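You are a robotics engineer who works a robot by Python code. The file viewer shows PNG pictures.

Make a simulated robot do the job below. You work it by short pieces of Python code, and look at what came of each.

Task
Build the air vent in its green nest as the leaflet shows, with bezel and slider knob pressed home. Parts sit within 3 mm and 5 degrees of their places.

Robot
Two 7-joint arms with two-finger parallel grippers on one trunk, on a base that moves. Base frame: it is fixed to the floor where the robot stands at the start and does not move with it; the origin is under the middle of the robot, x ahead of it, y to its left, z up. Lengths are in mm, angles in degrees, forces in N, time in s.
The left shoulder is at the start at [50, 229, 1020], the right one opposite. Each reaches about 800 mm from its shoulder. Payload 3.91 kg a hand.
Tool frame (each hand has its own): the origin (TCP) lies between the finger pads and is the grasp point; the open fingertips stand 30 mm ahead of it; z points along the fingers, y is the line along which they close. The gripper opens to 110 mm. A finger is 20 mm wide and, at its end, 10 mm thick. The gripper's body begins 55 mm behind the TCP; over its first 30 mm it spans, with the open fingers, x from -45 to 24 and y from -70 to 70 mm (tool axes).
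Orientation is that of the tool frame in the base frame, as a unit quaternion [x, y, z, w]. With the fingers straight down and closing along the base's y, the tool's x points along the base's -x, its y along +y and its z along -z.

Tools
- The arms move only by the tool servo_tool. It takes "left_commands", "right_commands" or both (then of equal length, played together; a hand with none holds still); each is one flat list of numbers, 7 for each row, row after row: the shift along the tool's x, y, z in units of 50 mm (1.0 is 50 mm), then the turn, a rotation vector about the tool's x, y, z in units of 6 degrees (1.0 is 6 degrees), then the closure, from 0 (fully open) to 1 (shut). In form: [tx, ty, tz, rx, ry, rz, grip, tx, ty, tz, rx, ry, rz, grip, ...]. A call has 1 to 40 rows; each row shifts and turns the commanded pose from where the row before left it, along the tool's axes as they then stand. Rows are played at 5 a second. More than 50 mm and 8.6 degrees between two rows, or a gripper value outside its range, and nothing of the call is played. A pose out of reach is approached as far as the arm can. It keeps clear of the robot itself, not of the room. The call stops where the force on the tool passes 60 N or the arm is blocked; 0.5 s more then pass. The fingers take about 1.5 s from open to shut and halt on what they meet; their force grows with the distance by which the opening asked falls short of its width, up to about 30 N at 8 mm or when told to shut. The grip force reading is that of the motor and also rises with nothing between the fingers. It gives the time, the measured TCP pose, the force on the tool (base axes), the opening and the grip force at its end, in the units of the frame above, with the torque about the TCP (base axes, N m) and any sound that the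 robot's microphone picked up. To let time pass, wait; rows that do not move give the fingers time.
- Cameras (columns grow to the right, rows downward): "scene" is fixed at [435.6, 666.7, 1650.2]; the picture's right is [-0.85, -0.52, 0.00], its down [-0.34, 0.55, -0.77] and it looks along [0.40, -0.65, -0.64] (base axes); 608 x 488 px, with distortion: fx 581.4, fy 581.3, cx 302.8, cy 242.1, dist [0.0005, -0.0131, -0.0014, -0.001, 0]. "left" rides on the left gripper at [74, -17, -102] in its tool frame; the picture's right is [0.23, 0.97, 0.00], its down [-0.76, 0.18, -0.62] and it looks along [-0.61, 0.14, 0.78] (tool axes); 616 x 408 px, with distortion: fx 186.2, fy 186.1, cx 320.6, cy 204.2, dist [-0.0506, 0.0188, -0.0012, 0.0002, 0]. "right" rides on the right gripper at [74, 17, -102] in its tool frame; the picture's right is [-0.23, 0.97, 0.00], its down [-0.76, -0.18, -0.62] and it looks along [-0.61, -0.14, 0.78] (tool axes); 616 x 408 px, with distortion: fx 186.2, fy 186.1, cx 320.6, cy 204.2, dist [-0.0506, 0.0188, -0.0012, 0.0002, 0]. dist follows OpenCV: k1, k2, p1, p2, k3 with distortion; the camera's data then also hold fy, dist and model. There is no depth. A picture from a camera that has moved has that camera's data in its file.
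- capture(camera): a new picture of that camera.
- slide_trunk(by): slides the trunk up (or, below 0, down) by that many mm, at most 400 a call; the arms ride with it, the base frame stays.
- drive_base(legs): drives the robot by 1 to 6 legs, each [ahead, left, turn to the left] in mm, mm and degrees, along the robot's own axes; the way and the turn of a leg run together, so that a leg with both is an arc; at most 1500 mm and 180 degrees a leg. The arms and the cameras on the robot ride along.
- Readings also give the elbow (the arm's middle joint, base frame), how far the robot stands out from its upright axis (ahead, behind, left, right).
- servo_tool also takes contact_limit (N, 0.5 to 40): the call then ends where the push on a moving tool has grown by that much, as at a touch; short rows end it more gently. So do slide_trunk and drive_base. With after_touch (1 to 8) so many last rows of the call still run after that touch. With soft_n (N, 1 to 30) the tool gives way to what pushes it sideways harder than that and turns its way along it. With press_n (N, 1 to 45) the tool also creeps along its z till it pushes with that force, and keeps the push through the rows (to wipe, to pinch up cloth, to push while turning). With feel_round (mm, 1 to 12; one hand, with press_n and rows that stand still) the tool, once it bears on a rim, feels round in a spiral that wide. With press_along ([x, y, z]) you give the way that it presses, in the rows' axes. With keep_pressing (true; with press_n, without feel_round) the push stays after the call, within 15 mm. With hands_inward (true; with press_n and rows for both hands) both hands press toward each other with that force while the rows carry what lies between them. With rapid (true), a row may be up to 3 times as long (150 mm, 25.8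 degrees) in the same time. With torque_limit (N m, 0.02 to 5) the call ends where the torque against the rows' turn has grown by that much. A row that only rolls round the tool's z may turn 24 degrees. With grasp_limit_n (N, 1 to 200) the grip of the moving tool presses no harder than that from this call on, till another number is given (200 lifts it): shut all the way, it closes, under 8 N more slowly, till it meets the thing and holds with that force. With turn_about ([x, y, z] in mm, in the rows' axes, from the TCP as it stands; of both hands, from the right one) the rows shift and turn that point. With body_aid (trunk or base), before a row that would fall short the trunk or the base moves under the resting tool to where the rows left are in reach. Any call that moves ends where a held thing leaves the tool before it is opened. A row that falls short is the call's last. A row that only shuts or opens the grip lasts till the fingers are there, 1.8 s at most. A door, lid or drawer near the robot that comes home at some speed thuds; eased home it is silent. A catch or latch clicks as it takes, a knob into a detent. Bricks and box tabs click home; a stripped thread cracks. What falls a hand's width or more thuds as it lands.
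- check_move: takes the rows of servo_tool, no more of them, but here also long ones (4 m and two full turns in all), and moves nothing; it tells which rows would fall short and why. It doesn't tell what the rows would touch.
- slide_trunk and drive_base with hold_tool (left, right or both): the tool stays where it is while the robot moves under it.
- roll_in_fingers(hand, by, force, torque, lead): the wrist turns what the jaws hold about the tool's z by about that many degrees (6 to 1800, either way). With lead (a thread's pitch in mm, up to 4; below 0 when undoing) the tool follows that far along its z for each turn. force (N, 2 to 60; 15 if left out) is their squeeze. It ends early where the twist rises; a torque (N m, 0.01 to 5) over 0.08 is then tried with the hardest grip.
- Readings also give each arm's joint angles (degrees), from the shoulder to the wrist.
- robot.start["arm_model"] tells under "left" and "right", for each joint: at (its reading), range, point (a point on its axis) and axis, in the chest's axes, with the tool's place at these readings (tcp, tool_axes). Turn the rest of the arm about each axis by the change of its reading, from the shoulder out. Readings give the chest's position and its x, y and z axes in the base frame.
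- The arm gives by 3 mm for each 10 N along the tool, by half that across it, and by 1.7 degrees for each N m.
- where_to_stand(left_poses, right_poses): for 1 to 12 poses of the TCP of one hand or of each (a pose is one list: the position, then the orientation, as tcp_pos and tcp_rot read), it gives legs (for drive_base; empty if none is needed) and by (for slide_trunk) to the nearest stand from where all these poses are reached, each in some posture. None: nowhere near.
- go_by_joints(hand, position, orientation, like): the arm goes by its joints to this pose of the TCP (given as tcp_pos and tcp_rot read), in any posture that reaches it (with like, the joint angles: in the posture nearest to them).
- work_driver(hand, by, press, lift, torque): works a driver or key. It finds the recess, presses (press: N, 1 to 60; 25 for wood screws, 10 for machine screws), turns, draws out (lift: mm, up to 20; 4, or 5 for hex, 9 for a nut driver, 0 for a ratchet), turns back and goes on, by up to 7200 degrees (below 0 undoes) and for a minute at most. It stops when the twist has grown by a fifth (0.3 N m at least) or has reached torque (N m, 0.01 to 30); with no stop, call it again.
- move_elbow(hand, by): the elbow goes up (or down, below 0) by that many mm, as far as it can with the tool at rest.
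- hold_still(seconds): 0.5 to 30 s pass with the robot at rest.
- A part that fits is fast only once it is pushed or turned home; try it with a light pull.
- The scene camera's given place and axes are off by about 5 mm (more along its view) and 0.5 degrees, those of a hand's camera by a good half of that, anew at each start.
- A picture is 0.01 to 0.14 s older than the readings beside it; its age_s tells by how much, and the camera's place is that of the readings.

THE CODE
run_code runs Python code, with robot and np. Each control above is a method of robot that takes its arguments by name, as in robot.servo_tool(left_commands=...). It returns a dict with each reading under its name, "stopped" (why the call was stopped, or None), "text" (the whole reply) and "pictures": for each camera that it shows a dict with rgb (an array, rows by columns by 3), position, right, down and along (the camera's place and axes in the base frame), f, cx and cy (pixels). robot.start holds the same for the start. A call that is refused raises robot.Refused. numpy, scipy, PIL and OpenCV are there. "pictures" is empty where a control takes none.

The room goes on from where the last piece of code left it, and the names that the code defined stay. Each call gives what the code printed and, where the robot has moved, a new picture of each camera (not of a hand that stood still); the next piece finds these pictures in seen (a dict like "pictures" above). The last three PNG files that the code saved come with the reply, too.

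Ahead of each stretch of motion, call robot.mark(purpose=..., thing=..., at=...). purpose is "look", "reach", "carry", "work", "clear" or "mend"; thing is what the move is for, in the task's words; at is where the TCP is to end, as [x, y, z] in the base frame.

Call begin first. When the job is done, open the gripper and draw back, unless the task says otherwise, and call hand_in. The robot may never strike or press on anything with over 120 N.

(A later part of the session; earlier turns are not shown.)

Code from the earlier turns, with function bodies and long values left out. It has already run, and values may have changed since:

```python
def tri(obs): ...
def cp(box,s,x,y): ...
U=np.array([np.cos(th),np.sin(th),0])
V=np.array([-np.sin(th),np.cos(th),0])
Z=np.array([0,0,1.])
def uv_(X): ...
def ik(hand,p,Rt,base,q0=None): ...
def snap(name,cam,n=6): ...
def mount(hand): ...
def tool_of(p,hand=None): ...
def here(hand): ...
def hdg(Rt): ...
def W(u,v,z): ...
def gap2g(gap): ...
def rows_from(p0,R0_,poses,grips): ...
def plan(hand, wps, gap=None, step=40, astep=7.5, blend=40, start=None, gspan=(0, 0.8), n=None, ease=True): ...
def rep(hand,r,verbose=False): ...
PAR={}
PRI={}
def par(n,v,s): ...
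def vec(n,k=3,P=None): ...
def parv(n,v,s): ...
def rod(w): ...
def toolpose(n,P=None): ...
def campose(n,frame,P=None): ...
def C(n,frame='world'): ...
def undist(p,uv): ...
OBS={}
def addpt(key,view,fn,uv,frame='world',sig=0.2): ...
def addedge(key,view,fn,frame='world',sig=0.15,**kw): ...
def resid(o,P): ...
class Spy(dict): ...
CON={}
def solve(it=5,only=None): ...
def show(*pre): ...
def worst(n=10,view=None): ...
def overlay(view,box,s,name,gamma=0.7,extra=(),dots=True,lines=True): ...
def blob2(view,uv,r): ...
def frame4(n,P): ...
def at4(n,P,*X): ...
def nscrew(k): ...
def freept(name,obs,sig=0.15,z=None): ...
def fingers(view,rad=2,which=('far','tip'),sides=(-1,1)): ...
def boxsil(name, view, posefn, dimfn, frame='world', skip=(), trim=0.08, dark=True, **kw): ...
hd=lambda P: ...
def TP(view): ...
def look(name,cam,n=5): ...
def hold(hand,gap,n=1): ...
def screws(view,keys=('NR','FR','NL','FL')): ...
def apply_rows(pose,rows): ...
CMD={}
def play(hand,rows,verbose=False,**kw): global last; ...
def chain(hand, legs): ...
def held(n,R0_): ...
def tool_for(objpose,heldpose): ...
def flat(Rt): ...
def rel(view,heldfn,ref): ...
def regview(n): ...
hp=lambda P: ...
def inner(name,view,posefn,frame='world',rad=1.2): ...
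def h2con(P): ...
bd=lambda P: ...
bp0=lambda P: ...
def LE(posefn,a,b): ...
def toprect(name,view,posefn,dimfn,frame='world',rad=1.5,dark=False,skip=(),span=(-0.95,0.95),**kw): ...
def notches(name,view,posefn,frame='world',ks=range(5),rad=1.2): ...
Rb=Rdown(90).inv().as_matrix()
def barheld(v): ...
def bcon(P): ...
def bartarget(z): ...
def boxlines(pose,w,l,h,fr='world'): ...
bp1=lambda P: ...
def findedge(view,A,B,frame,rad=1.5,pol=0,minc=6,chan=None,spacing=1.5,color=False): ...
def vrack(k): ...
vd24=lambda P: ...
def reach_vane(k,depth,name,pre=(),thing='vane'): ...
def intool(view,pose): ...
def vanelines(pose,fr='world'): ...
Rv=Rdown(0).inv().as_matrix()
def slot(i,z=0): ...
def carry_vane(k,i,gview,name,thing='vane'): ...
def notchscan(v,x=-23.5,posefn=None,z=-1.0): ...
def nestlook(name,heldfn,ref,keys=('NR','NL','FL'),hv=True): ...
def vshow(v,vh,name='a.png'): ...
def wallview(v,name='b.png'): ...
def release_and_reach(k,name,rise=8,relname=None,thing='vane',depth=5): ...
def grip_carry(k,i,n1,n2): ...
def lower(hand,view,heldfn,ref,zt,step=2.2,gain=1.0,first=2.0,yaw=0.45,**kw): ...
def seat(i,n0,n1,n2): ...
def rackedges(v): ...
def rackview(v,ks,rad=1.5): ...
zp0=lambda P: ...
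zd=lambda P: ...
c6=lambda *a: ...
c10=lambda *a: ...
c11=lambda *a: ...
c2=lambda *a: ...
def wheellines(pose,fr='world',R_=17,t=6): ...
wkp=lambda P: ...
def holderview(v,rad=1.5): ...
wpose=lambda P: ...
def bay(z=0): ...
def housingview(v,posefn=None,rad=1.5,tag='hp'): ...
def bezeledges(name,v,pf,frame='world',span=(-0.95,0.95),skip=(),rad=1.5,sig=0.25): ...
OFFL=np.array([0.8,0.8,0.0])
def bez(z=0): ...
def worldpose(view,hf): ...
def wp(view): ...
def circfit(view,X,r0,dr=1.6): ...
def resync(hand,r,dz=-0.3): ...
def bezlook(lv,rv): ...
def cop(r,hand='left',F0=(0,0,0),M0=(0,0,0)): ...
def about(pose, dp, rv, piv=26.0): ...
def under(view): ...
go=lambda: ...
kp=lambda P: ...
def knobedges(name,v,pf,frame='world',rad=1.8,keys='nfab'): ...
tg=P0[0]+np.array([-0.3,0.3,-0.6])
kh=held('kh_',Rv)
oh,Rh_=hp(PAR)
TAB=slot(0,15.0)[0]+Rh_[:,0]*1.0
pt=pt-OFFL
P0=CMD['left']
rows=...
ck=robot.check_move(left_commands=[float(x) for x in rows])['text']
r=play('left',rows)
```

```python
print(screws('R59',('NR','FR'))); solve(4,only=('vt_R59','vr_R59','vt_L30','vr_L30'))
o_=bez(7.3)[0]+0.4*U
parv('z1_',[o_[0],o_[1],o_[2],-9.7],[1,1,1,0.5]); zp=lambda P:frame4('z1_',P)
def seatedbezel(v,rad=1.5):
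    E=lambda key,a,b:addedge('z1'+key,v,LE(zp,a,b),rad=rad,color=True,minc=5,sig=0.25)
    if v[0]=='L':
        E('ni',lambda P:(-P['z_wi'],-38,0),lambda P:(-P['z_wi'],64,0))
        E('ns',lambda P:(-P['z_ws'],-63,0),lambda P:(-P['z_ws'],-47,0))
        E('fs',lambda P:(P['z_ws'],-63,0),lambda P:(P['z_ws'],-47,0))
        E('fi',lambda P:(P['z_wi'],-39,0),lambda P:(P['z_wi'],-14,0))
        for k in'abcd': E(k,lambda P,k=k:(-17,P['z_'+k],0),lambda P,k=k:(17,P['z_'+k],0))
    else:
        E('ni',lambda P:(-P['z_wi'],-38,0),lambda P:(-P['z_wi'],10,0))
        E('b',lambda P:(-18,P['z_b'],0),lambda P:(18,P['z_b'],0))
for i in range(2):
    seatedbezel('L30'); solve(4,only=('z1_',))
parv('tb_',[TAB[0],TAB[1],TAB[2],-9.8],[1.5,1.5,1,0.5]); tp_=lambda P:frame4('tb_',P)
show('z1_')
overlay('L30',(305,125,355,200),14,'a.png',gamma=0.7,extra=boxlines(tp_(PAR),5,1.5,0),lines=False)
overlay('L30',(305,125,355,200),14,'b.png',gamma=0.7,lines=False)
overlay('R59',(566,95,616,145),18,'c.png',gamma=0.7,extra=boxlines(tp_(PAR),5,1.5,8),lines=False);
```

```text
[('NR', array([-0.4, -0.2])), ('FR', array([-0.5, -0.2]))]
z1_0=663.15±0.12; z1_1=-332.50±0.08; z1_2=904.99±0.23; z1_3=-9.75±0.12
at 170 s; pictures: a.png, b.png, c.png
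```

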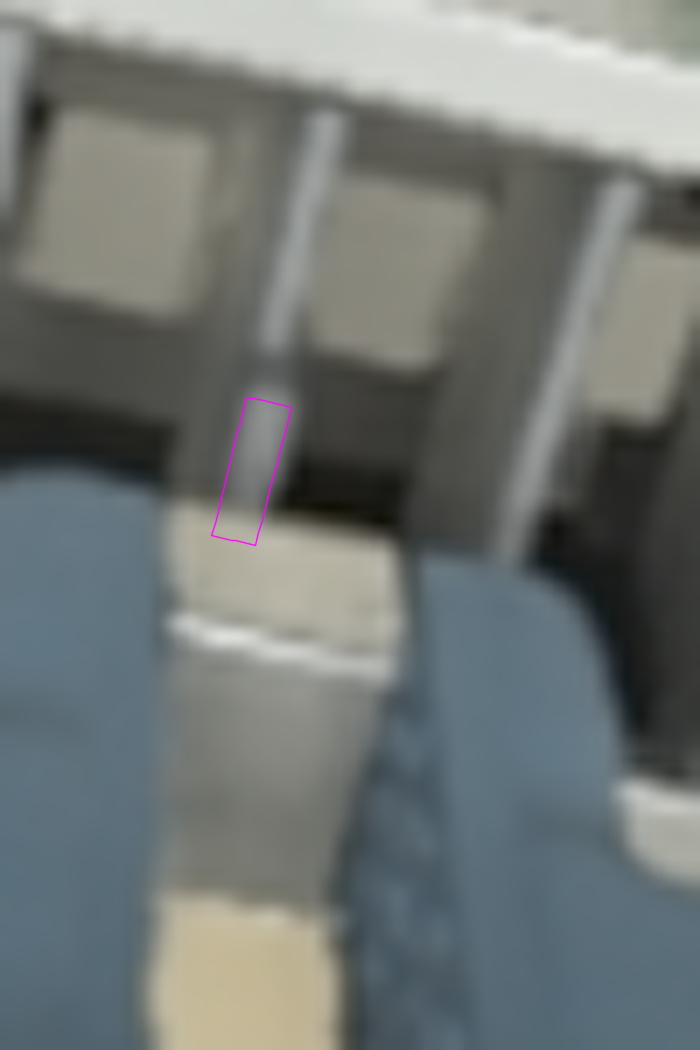

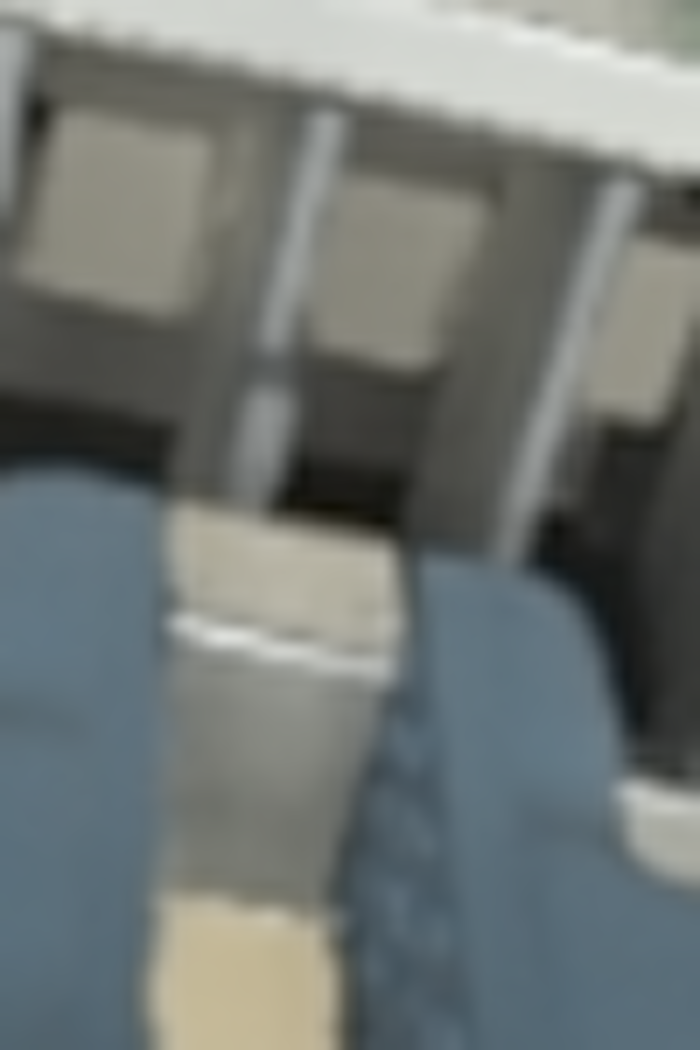

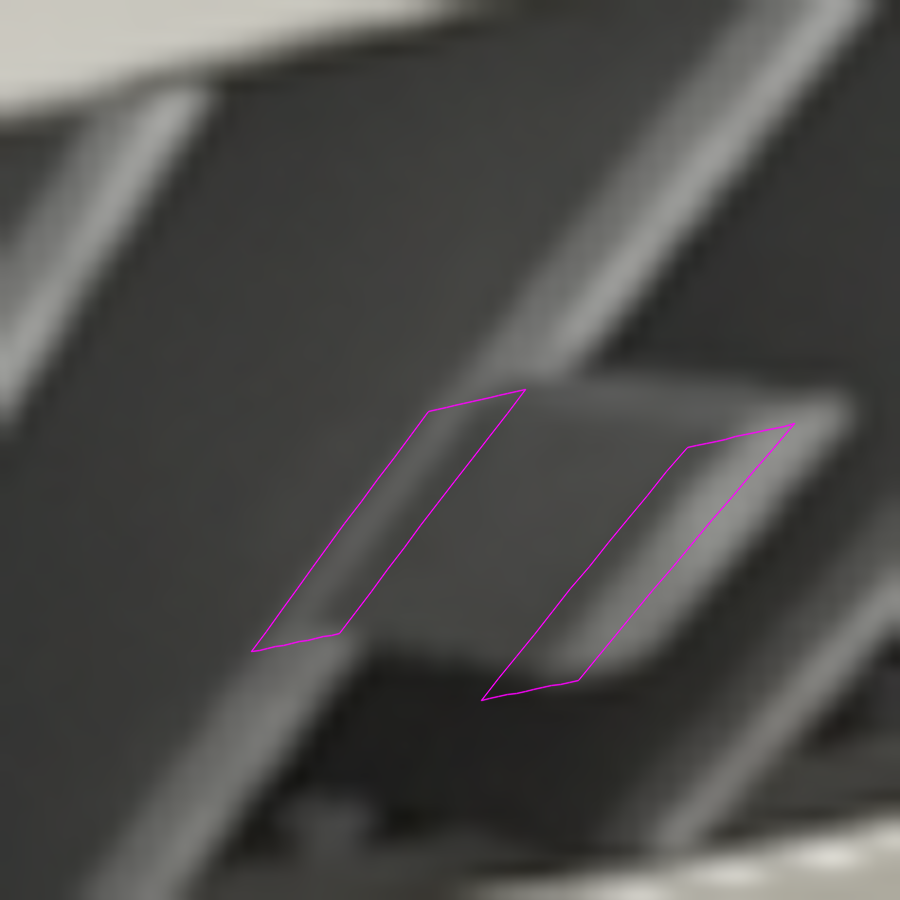

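```python
parv('tz_',[-0.6,13.6,9.3],[1.5,1.5,1.5]); par('t_l',5,0.4); par('t_w',1.5,0.3)
def tabof(pf): return lambda P:(lambda o,Rm:(o+Rm@vec('tz_',3,P),Rm))(*pf(P))
tw=tabof(zp)
parv('zg_t',[PAR['zh_t0'],PAR['zh_t1'],PAR['zh_t2']-0.7],[1,0.3,1]); parv('zg_r',[PAR['zh_r0'],PAR['zh_r1'],PAR['zh_r2']],[0.25,0.25,0.3]); zg=held('zg_',Rb); tg_=tabof(zg)
for i in range(2):
    bezeledges('zg','L25',zg,'tool',span=(-0.95,0.6),skip=('o1','o-1')); solve(4,only=('zg_',))
def tabedges(v,pf,frame,keys,rad,far=4):
    E=lambda key,a,b:addedge('tb'+key,v,LE(pf,a,b),frame,rad=rad,color=True,minc=3,sig=0.3) if key in keys else None
    E('a',lambda P:(-4,P['t_w'],0),lambda P:(far,P['t_w'],0)); E('b',lambda P:(-4,-P['t_w'],0),lambda P:(far,-P['t_w'],0))
    E('f',lambda P:(P['t_l'],-P['t_w'],-5),lambda P:(P['t_l'],-P['t_w'],-0.5))
    E('n',lambda P:(-P['t_l'],P['t_w'],-6),lambda P:(-P['t_l'],P['t_w'],-0.5))
for i in range(3):
    tabedges('L30',tw,'world','ab',1.2,far=2); tabedges('R59',tw,'world','abfn',1.8); tabedges('R58',tw,'world','abfn',1.8); tabedges('L25',tg_,'tool','ab',1.3)
    seatedbezel('L30'); seatedbezel('R59'); seatedbezel('R58')
    solve(4,only=('tz_','t_','z1_','zg_','vt_L30','vr_L30','vt_R58','vr_R58','vt_R59','vr_R59'))
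show('tz_'); show('t_'); show('z1_'); show('zg')
print(rel('L30',kh,tw(PAR)))
overlay('L30',(305,125,355,200),14,'a.png',gamma=0.7,extra=boxlines(tw(PAR),5,1.5,0)+boxlines(kh(PAR),9,6,12.5,'tool'))
overlay('L25',(290,175,350,220),16,'b.png',gamma=0.7,extra=boxlines(tg_(PAR),5,1.5,0,'tool'))
overlay('R59',(566,95,616,145),18,'c.png',gamma=0.7,extra=boxlines(tw(PAR),5,1.5,8));
```

```text
tz_0=-0.10±0.14; tz_1=13.96±0.15; tz_2=7.73±0.18
t_l=4.81±0.06; t_w=1.57±0.06
z1_0=663.03±0.12; z1_1=-332.13±0.12; z1_2=905.91±0.17; z1_3=-9.72±0.11
zg_t0=0.07±0.04; zg_t1=0.20±0.07; zg_t2=17.44±0.17; zg_r0=-0.07±0.24; zg_r1=-0.58±0.19; zg_r2=0.04±0.08
(array([ 0.94, -0.49, 38.16]), array([ 0.03,  0.12, -0.02]))
at 170 s; pictures: a.png, b.png, c.png
```

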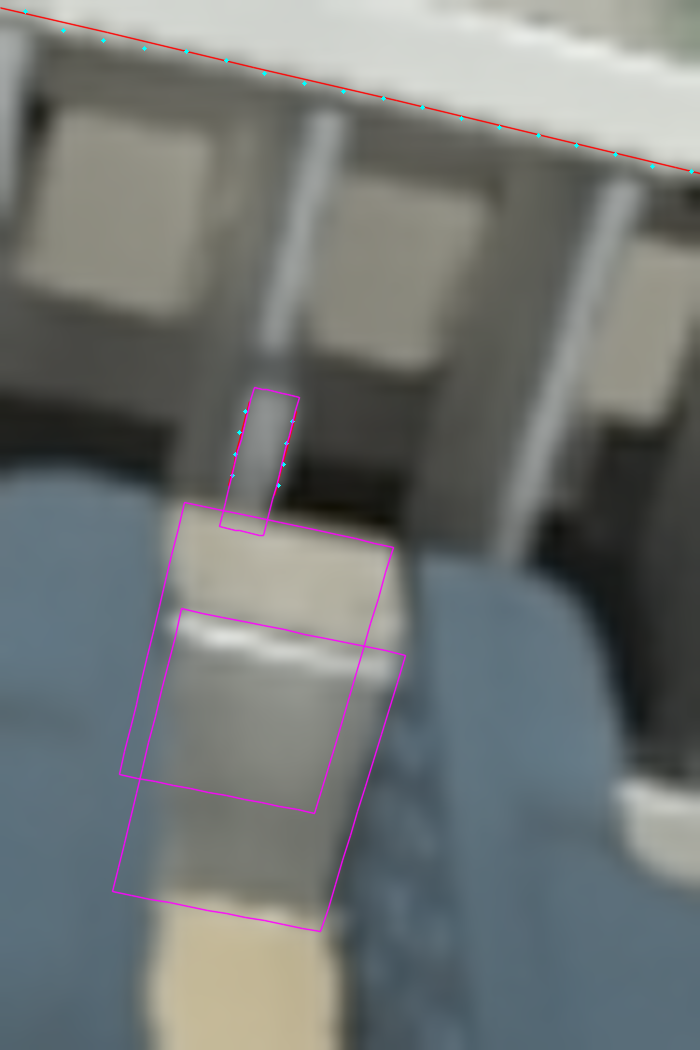

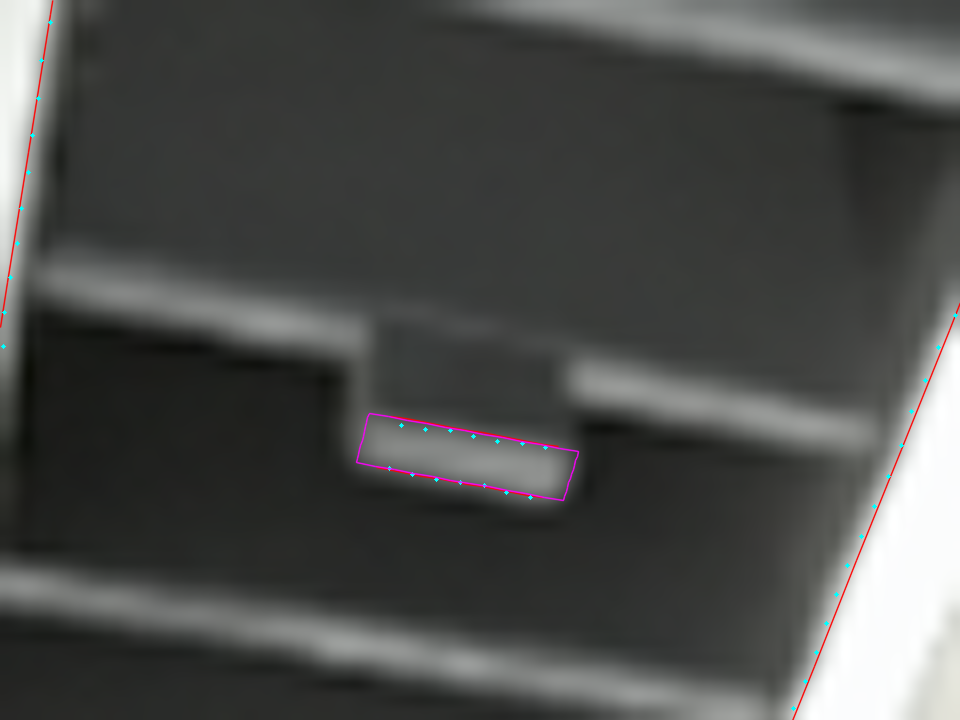

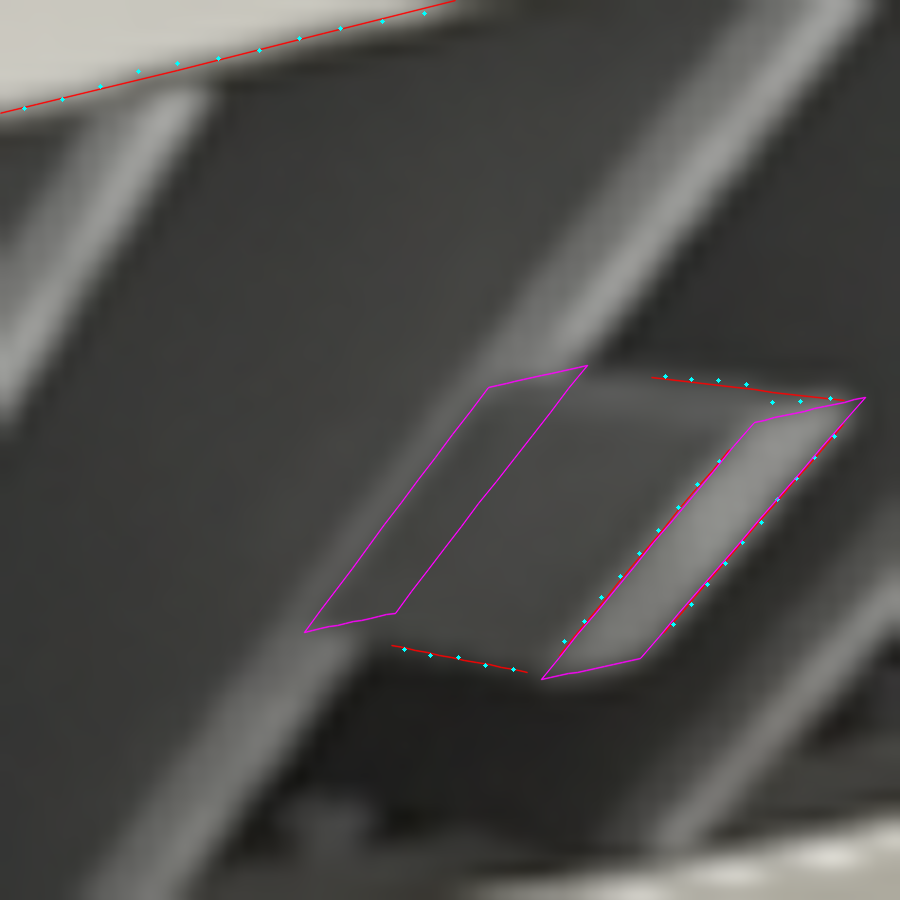

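```python
PAR['kh_t1']=0.15; PRI['kh_t1']=(0.15,0.03)
robot.mark(purpose="carry",thing="slider knob",at=[664.5,-319.3,939.5])
r=lower('left','L30',kh,tw(PAR),15.8,gain=0.7,step=3.2,contact_limit=2.5)
def knoblook(lv,rv):
    look(lv,'left'); look(rv,'right')
    print(screws(lv,('NR','NL')),screws(rv,('NR','FR')))
    only=('vt_'+lv,'vr_'+lv,'vt_'+rv,'vr_'+rv); solve(4,only=only)
    for i in range(2):
        seatedbezel(lv); OBS.pop((lv,'z1fi'),None); solve(4,only=only)
    print(rel(lv,kh,tw(PAR))); worst(4,lv)
    o,Rm=tw(PAR); vl=[(o+Rm@np.array([-21,s,-8.5]),o+Rm@np.array([-5,s,-8.5])) for s in(-1.5,1.5)]
    overlay(lv,(200,50,460,230),4,'a.png',gamma=0.7,dots=False)
    overlay(lv,(295,130,355,200),14,'b.png',gamma=0.7,extra=vl+boxlines(tw(PAR),5,1.5,0)+boxlines(kh(PAR),9,6,12.5,'tool'),lines=False)
    overlay(rv,(516,65,616,165),9,'c.png',gamma=0.7,extra=boxlines(tw(PAR),5,1.5,0)+boxlines(worldpose(lv,kh),9,6,12.5),lines=False)
knoblook('L31','R60')
```

```text
left t 172.1 camtool [ 663.43 -320.16  951.41] uvz [ 707.89 -203.8   951.41] hdg [-9.77  0.32  0.09] | tcp [663.8, -319.5, 951.2] F [0.1, 0.0, -0.2] M [-0.02, 0.02, 0.0] gap 12.0 30.1 q [99.0, 10.0, -94.1, 104.0, -81.6, 85.5, -81.1] chestz 1114.2 STOP None ["left joints allow a turn about the tool's z of: [90.0, -300.0]"]
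   cmd [ 664.05 -319.55  950.64] [-9.8  0.   0. ]
[('NR', array([ 0.5, -0.5])), ('NL', array([0.7, 0.4]))] [('NR', array([-0.4, -0.2])), ('FR', array([-0.5, -0.2]))]
(array([-1.47, -1.26, 15.77]), array([ 0.03,  0.12, -0.02]))
median 0.24 [(('L31', 'z1d'), 0.54), (('L31', 'z1fs'), 0.43), (('L31', 'z1c'), 0.41), (('L31', 'nsNL'), 0.3)]
at 172 s; pictures: scene, left, a.png, b.png, c.png
```

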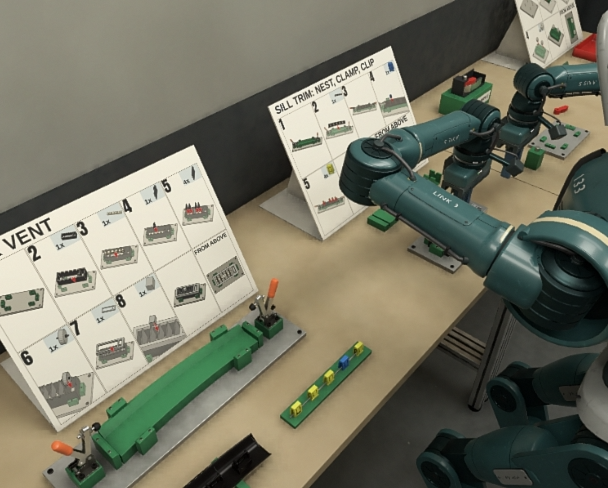

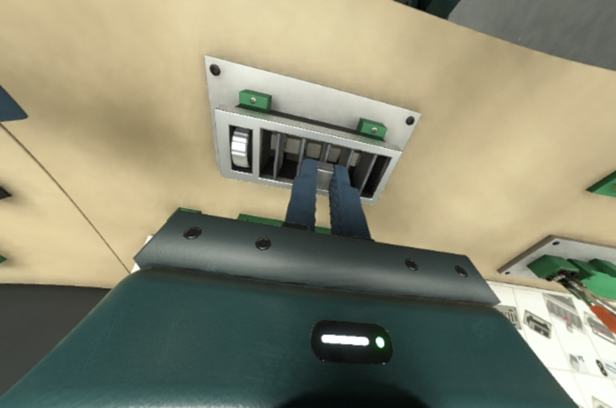

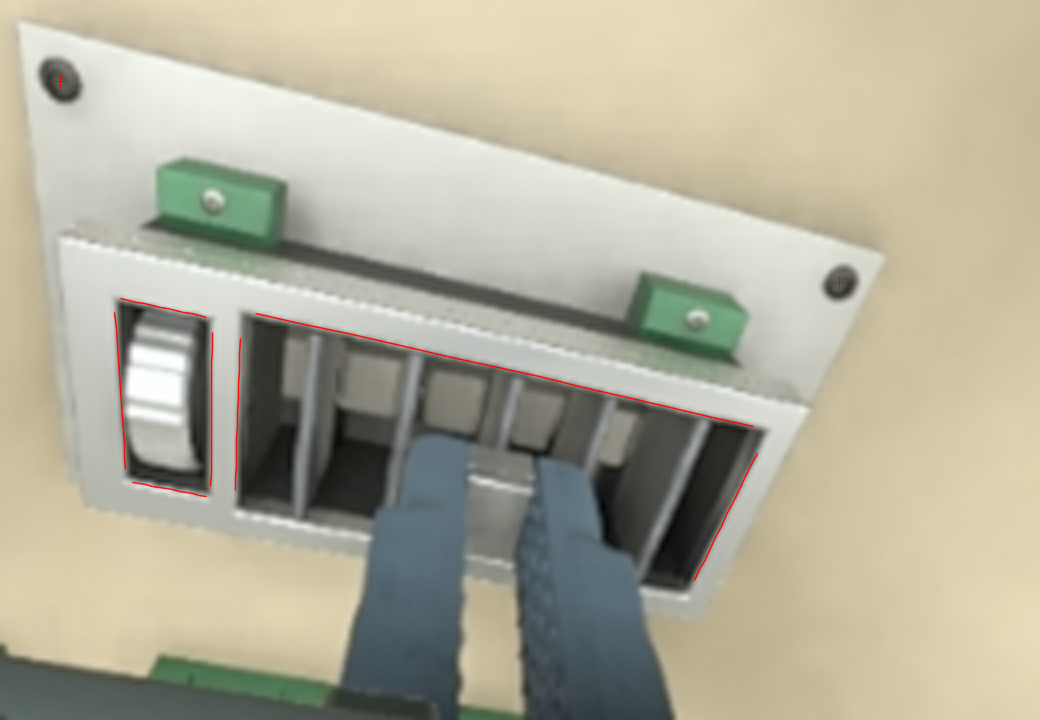

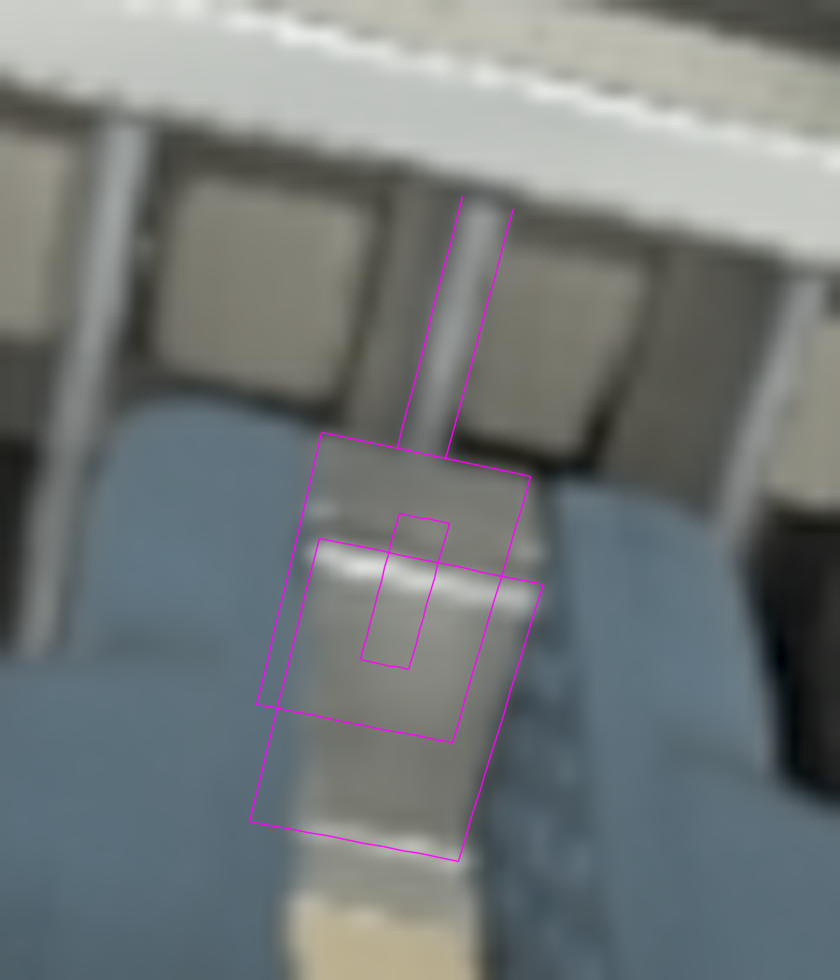

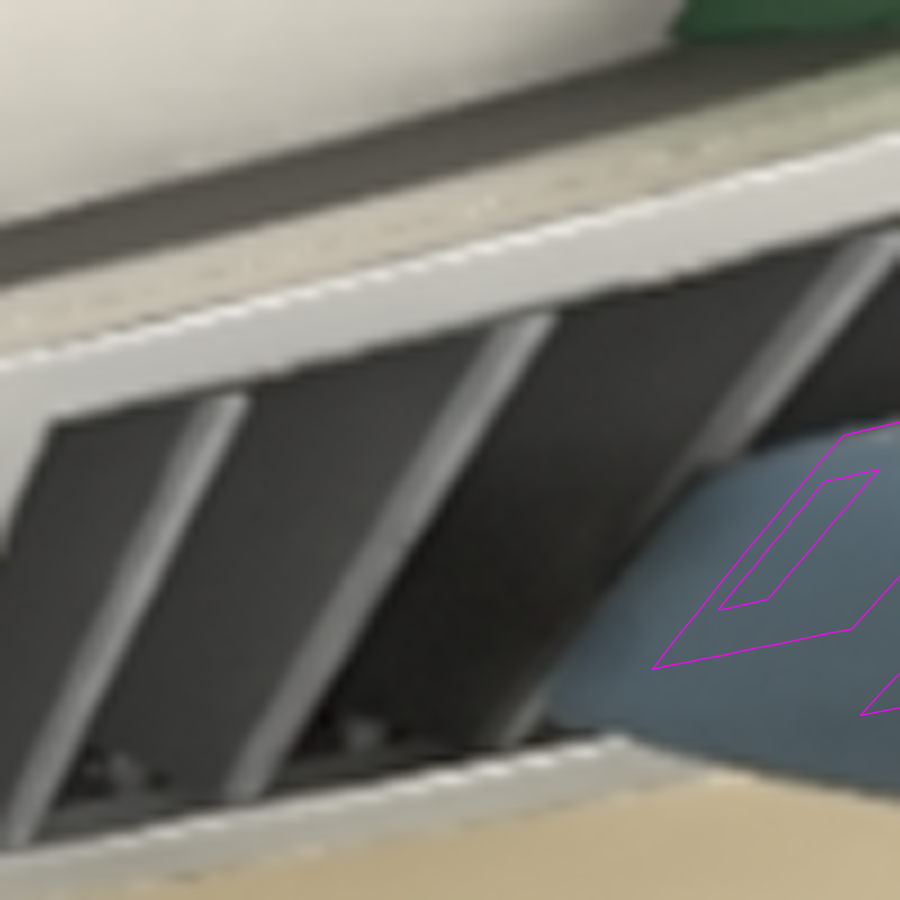

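```python
for v in('L30','L31'):
    for i in range(3): PRI[f'vt_{v}_{i}']=(0.0,0.7)
    for s in(-1,1): addedge(f'vn{s}',v,LE(tw,(-20,s*1.4,-8.5),(-8,s*1.4,-8.5)),rad=1.2,color=True,minc=3,sig=0.3)
    addedge('khnb',v,LE(kh,lambda P:(-9,-4,-P['k_h']),lambda P:(-9,4,-P['k_h'])),'tool',rad=1.2,color=True,minc=8,sig=0.3)
CON['khz']=(lambda P:(toolpose('L29',P)[0]+toolpose('L29',P)[1]@kh(P)[0])[2]-P['k0_2'],0.1)
solve(5)
for v in('L30','L31'): print(v,rel(v,kh,tw(PAR)),toolpose(v)[0]); worst(5,v)
show('k'); show('tz'); show('z1'); show('m')
```

```text
L30 (array([ 1.04, -0.57, 37.98]), array([0.05, 0.03, 0.04])) [ 665.57 -319.29  973.25]
median 0.23 [(('L30', 'vn1'), 0.66), (('L30', 'z1fi'), 0.52), (('L30', 'vn-1'), 0.43), (('L30', 'z1ns'), 0.31), (('L30', 'z1ni'), 0.29)]
L31 (array([-1.34, -1.17, 15.57]), array([0.03, 0.03, 0.04])) [ 663.12 -319.48  950.84]
median 0.22 [(('L31', 'vn1'), 0.73), (('L31', 'vn-1'), 0.54), (('L31', 'z1d'), 0.53), (('L31', 'z1fs'), 0.33), (('L31', 'z1ni'), 0.24)]
k0_0=671.23±0.47; k0_1=202.53±0.56; k0_2=861.08±0.35; k0_3=89.56±0.77; k_l=8.42±0.07; k_w=5.68±0.06; k_h=12.39±0.27; kh_t0=-0.60±0.24; kh_t1=0.16±0.03; kh_t2=21.69±0.39; kh_r0=0.02±0.30; kh_r1=-0.23±0.60; kh_r2=-0.06±0.29
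tz_0=-0.14±0.13; tz_1=13.93±0.12; tz_2=7.77±0.16
z1_0=662.94±0.13; z1_1=-332.21±0.12; z1_2=905.80±0.27; z1_3=-9.78±0.09
mt_left0=-2.41±0.15; mt_left1=-0.76±0.09; mt_left2=2.76±0.23; mr_left0=-0.27±0.05; mr_left1=-0.05±0.03; mr_left2=0.04±0.03; mt_right0=3.83±0.11; mt_right1=-2.51±0.08; mt_right2=-4.50±0.24; mr_right0=-0.04±0.03; mr_right1=-0.00±0.02; mr_right2=-0.20±0.02; mt_scene0=5.68±1.80; mt_scene1=-4.92±0.80; mt_scene2=-5.55±1.92; mr_scene0=0.08±0.09; mr_scene1=0.36±0.07; mr_scene2=-0.17±0.05
at 172 s; pictures: none, as the robot has not moved
```

```python
robot.mark(purpose="carry",thing="slider knob",at=[664.7,-318.6,939.5])
e,er=rel('L31',kh,tw(PAR)); P0=CMD['left']; d=-tw(PAR)[1]@np.r_[e[:2],0]*0.85
r=play('left',chain('left',[([(P0[0]+d-Z*0.8,P0[1])],dict(n=1)),([(P0[0]+d-Z*1.8,P0[1])],dict(n=1))]),contact_limit=2.5)
if r['stopped']: resync('left',r)
knoblook('L32','R61')
```

```text
left t 172.9 camtool [ 665.97 -317.14  949.25] uvz [ 709.88 -200.4   949.25] hdg [-9.82  0.32  0.2 ] | tcp [665.9, -318.2, 947.7] F [0.2, 0.7, -1.1] M [0.02, -0.02, 0.01] gap 12.0 30.4 q [98.9, 10.2, -94.3, 104.0, -81.8, 85.4, -81.5] chestz 1114.2 STOP None ["left joints allow a turn about the tool's z of: [90.0, -300.0]"]
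   cmd [ 665.34 -318.76  948.84] [-9.8  0.   0. ]
[('NR', array([0.4, 1.7])), ('NL', array([0.5, 1.1]))] [('NR', array([-0.4, -0.1])), ('FR', array([-0.4, -0.1]))]
(array([ 0.76, -0.07, 14.01]), array([0.05, 0.04, 0.04]))
median 0.21 [(('L32', 'z1d'), 0.59), (('L32', 'z1fs'), 0.42), (('L32', 'z1ni'), 0.3), (('L32', 'z1ns'), 0.25)]
at 173 s; pictures: scene, a.png, b.png, c.png
```

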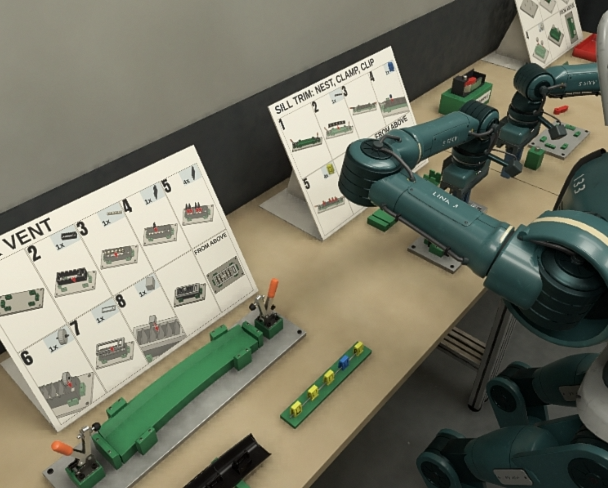

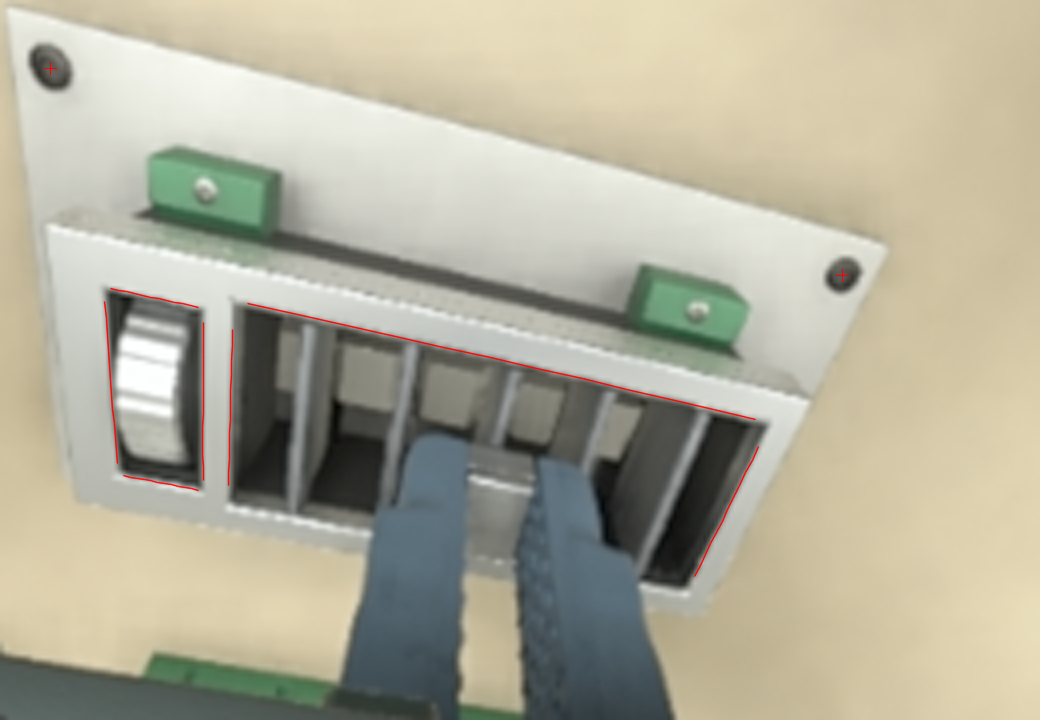

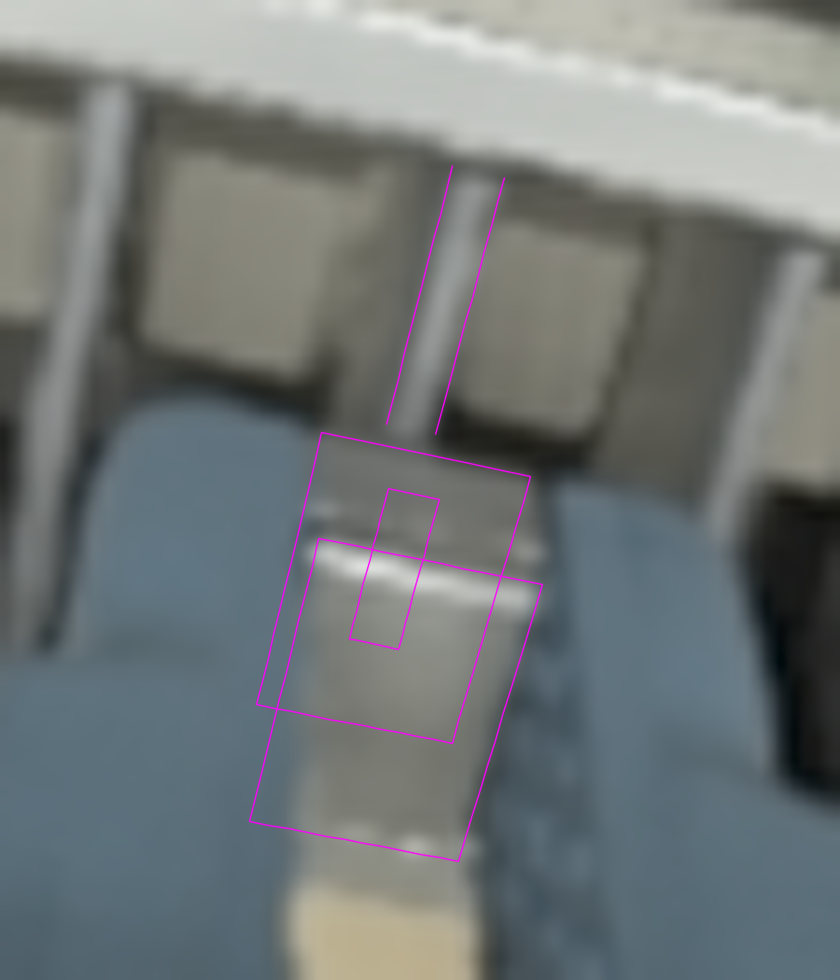

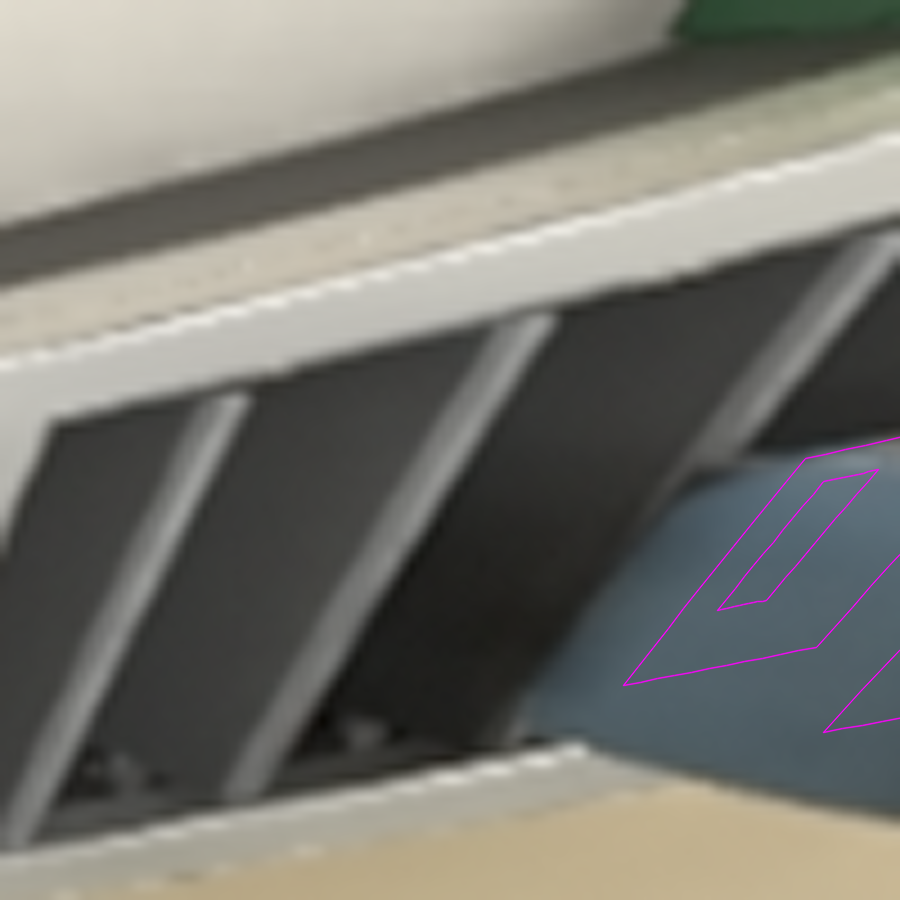

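```python
P0=CMD['left']; d=-0.35*U+0.05*V
robot.mark(purpose="carry",thing="slider knob",at=[float(x) for x in P0[0]+d-Z*9.6])
r=play('left',chain('left',[([(P0[0]+d-Z*0.8,P0[1])],dict(n=1)),([(P0[0]+d-Z*10.4,P0[1])],dict(n=8,ease=False))]),contact_limit=3.5)
if r['stopped']: resync('left',r)
cop(r)
knoblook('L33','R62')
```

```text
left t 174.2 camtool [ 665.11 -319.19  949.51] uvz [ 709.39 -202.56  949.51] hdg [-9.67  0.33  0.11] | tcp [664.1, -319.9, 948.6] F [0.2, -0.6, -0.5] M [0.01, -0.02, 0.01] gap 12.0 29.7 q [98.8, 10.1, -94.3, 103.9, -81.9, 85.3, -81.3] chestz 1114.2 STOP stopped in row 4 (left hand): the force on the tool changed by as much as was asked; the commanded pose now lies on the row's line, as far along as the tool got ["left joints allow a turn about the tool's z of: [90.0, -300.0]", "stopped in row 4 (left hand): the force on the tool changed by as much as was asked; the commanded pose now lies on the row's line, as far along as the tool got"]
   cmd [ 665.   -318.65  938.44] [-9.8  0.   0. ]
F uv [ 0.3  -0.56 -0.5 ] M uv [ 0.01 -0.02  0.01]
cop u,v -25 -21.1 -54.3
cop u,v -33 -16.4 -63.3
[('NR', array([-0.1, -0.6])), ('NL', array([0.1, 0.3]))] [('NR', array([-0.4, -0.2])), ('FR', array([-0.4, -0.2]))]
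(array([ 0.15, -0.59, 13.11]), array([0.04, 0.02, 0.09]))
median 0.24 [(('L33', 'z1fs'), 0.41), (('L33', 'z1d'), 0.38), (('L33', 'z1c'), 0.34), (('L33', 'z1ni'), 0.29)]
at 174 s; pictures: scene, a.png, b.png, c.png
```

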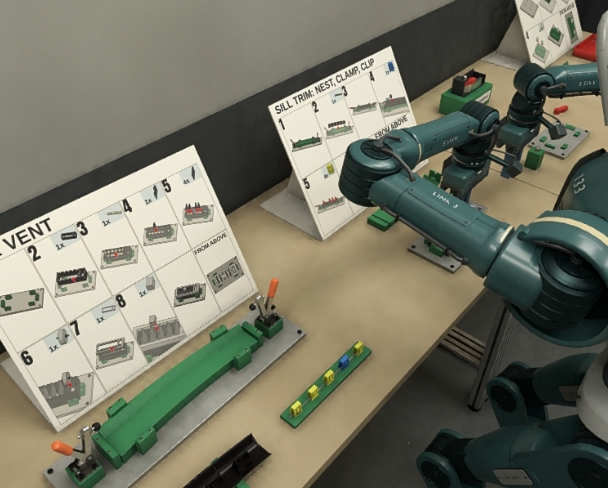

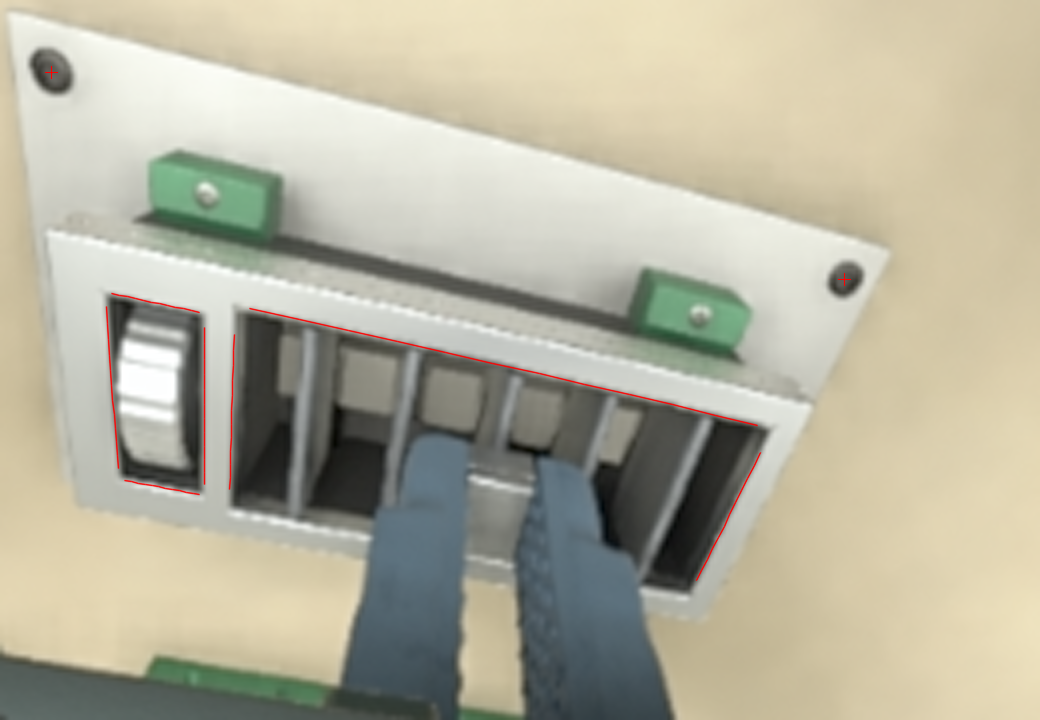

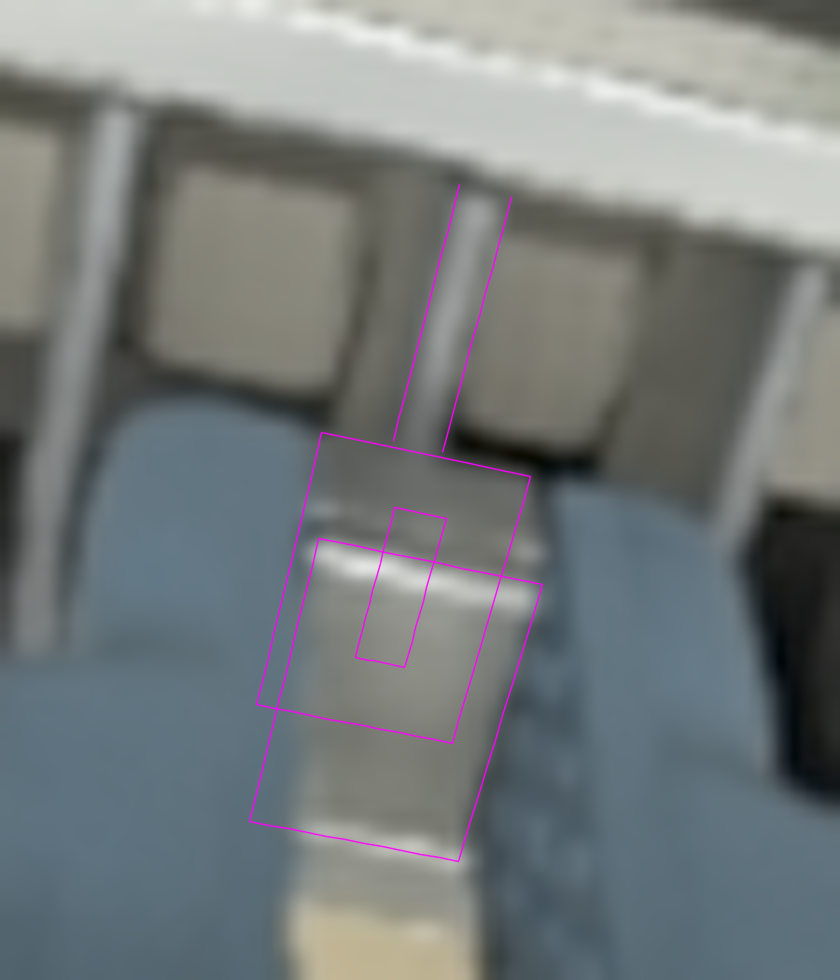

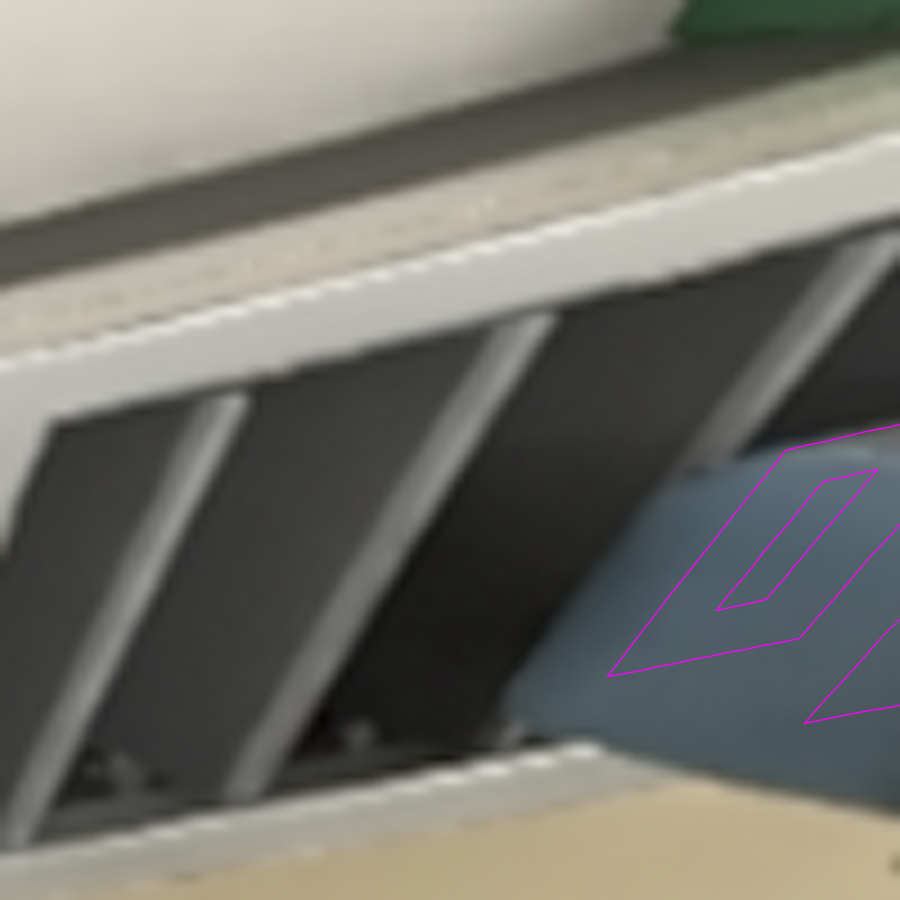

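```python
P0=CMD['left']; d=-0.08*U+0.6*V
robot.mark(purpose="carry",thing="slider knob",at=[float(x) for x in P0[0]+d-Z*8.6])
r=play('left',chain('left',[([(P0[0]+d+Z*0.3,P0[1])],dict(n=1)),([(P0[0]+d-Z*2.1,P0[1])],dict(n=3,ease=False)),([(P0[0]+d-Z*9.6,P0[1])],dict(n=6,ease=False))]),contact_limit=4)
if r['stopped']: resync('left',r)
cop(r)
knoblook('L34','R63')
```

```text
left t 176.7 camtool [ 664.07 -318.43  942.15] uvz [ 708.23 -201.99  942.15] hdg [-9.75  0.3   0.1 ] | tcp [665.3, -319.2, 940.9] F [0.0, -0.3, 0.7] M [0.06, 0.0, 0.0] gap 12.0 29.5 q [98.1, 10.1, -94.9, 104.2, -82.7, 84.8, -81.1] chestz 1114.2 STOP stopped in row 10 (left hand): the force on the tool changed by as much as was asked; the commanded pose now lies on the row's line, as far along as the tool got ["left joints allow a turn about the tool's z of: [90.0, -300.0]", 'heard: snap', "stopped in row 10 (left hand): the force on the tool changed by as much as was asked; the commanded pose now lies on the row's line, as far along as the tool got"]
   cmd [ 665.02 -318.05  939.15] [-9.8  0.   0. ]
F uv [ 0.05 -0.3   0.7 ] M uv [0.06 0.01 0.  ]
cop u,v -25 -16.2 95.0
cop u,v -33 -16.8 98.4
[('NR', array([0.1, 0.1])), ('NL', array([0.2, 0.3]))] [('NR', array([-0.3, -0.2])), ('FR', array([-0.4, -0.2]))]
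(array([-0.08, -0.22,  6.23]), array([0.01, 0.01, 0.04]))
median 0.23 [(('L34', 'z1d'), 0.6), (('L34', 'z1c'), 0.37), (('L34', 'z1fs'), 0.35), (('L34', 'z1ni'), 0.33)]
at 177 s; pictures: scene, left, a.png, b.png, c.png
```

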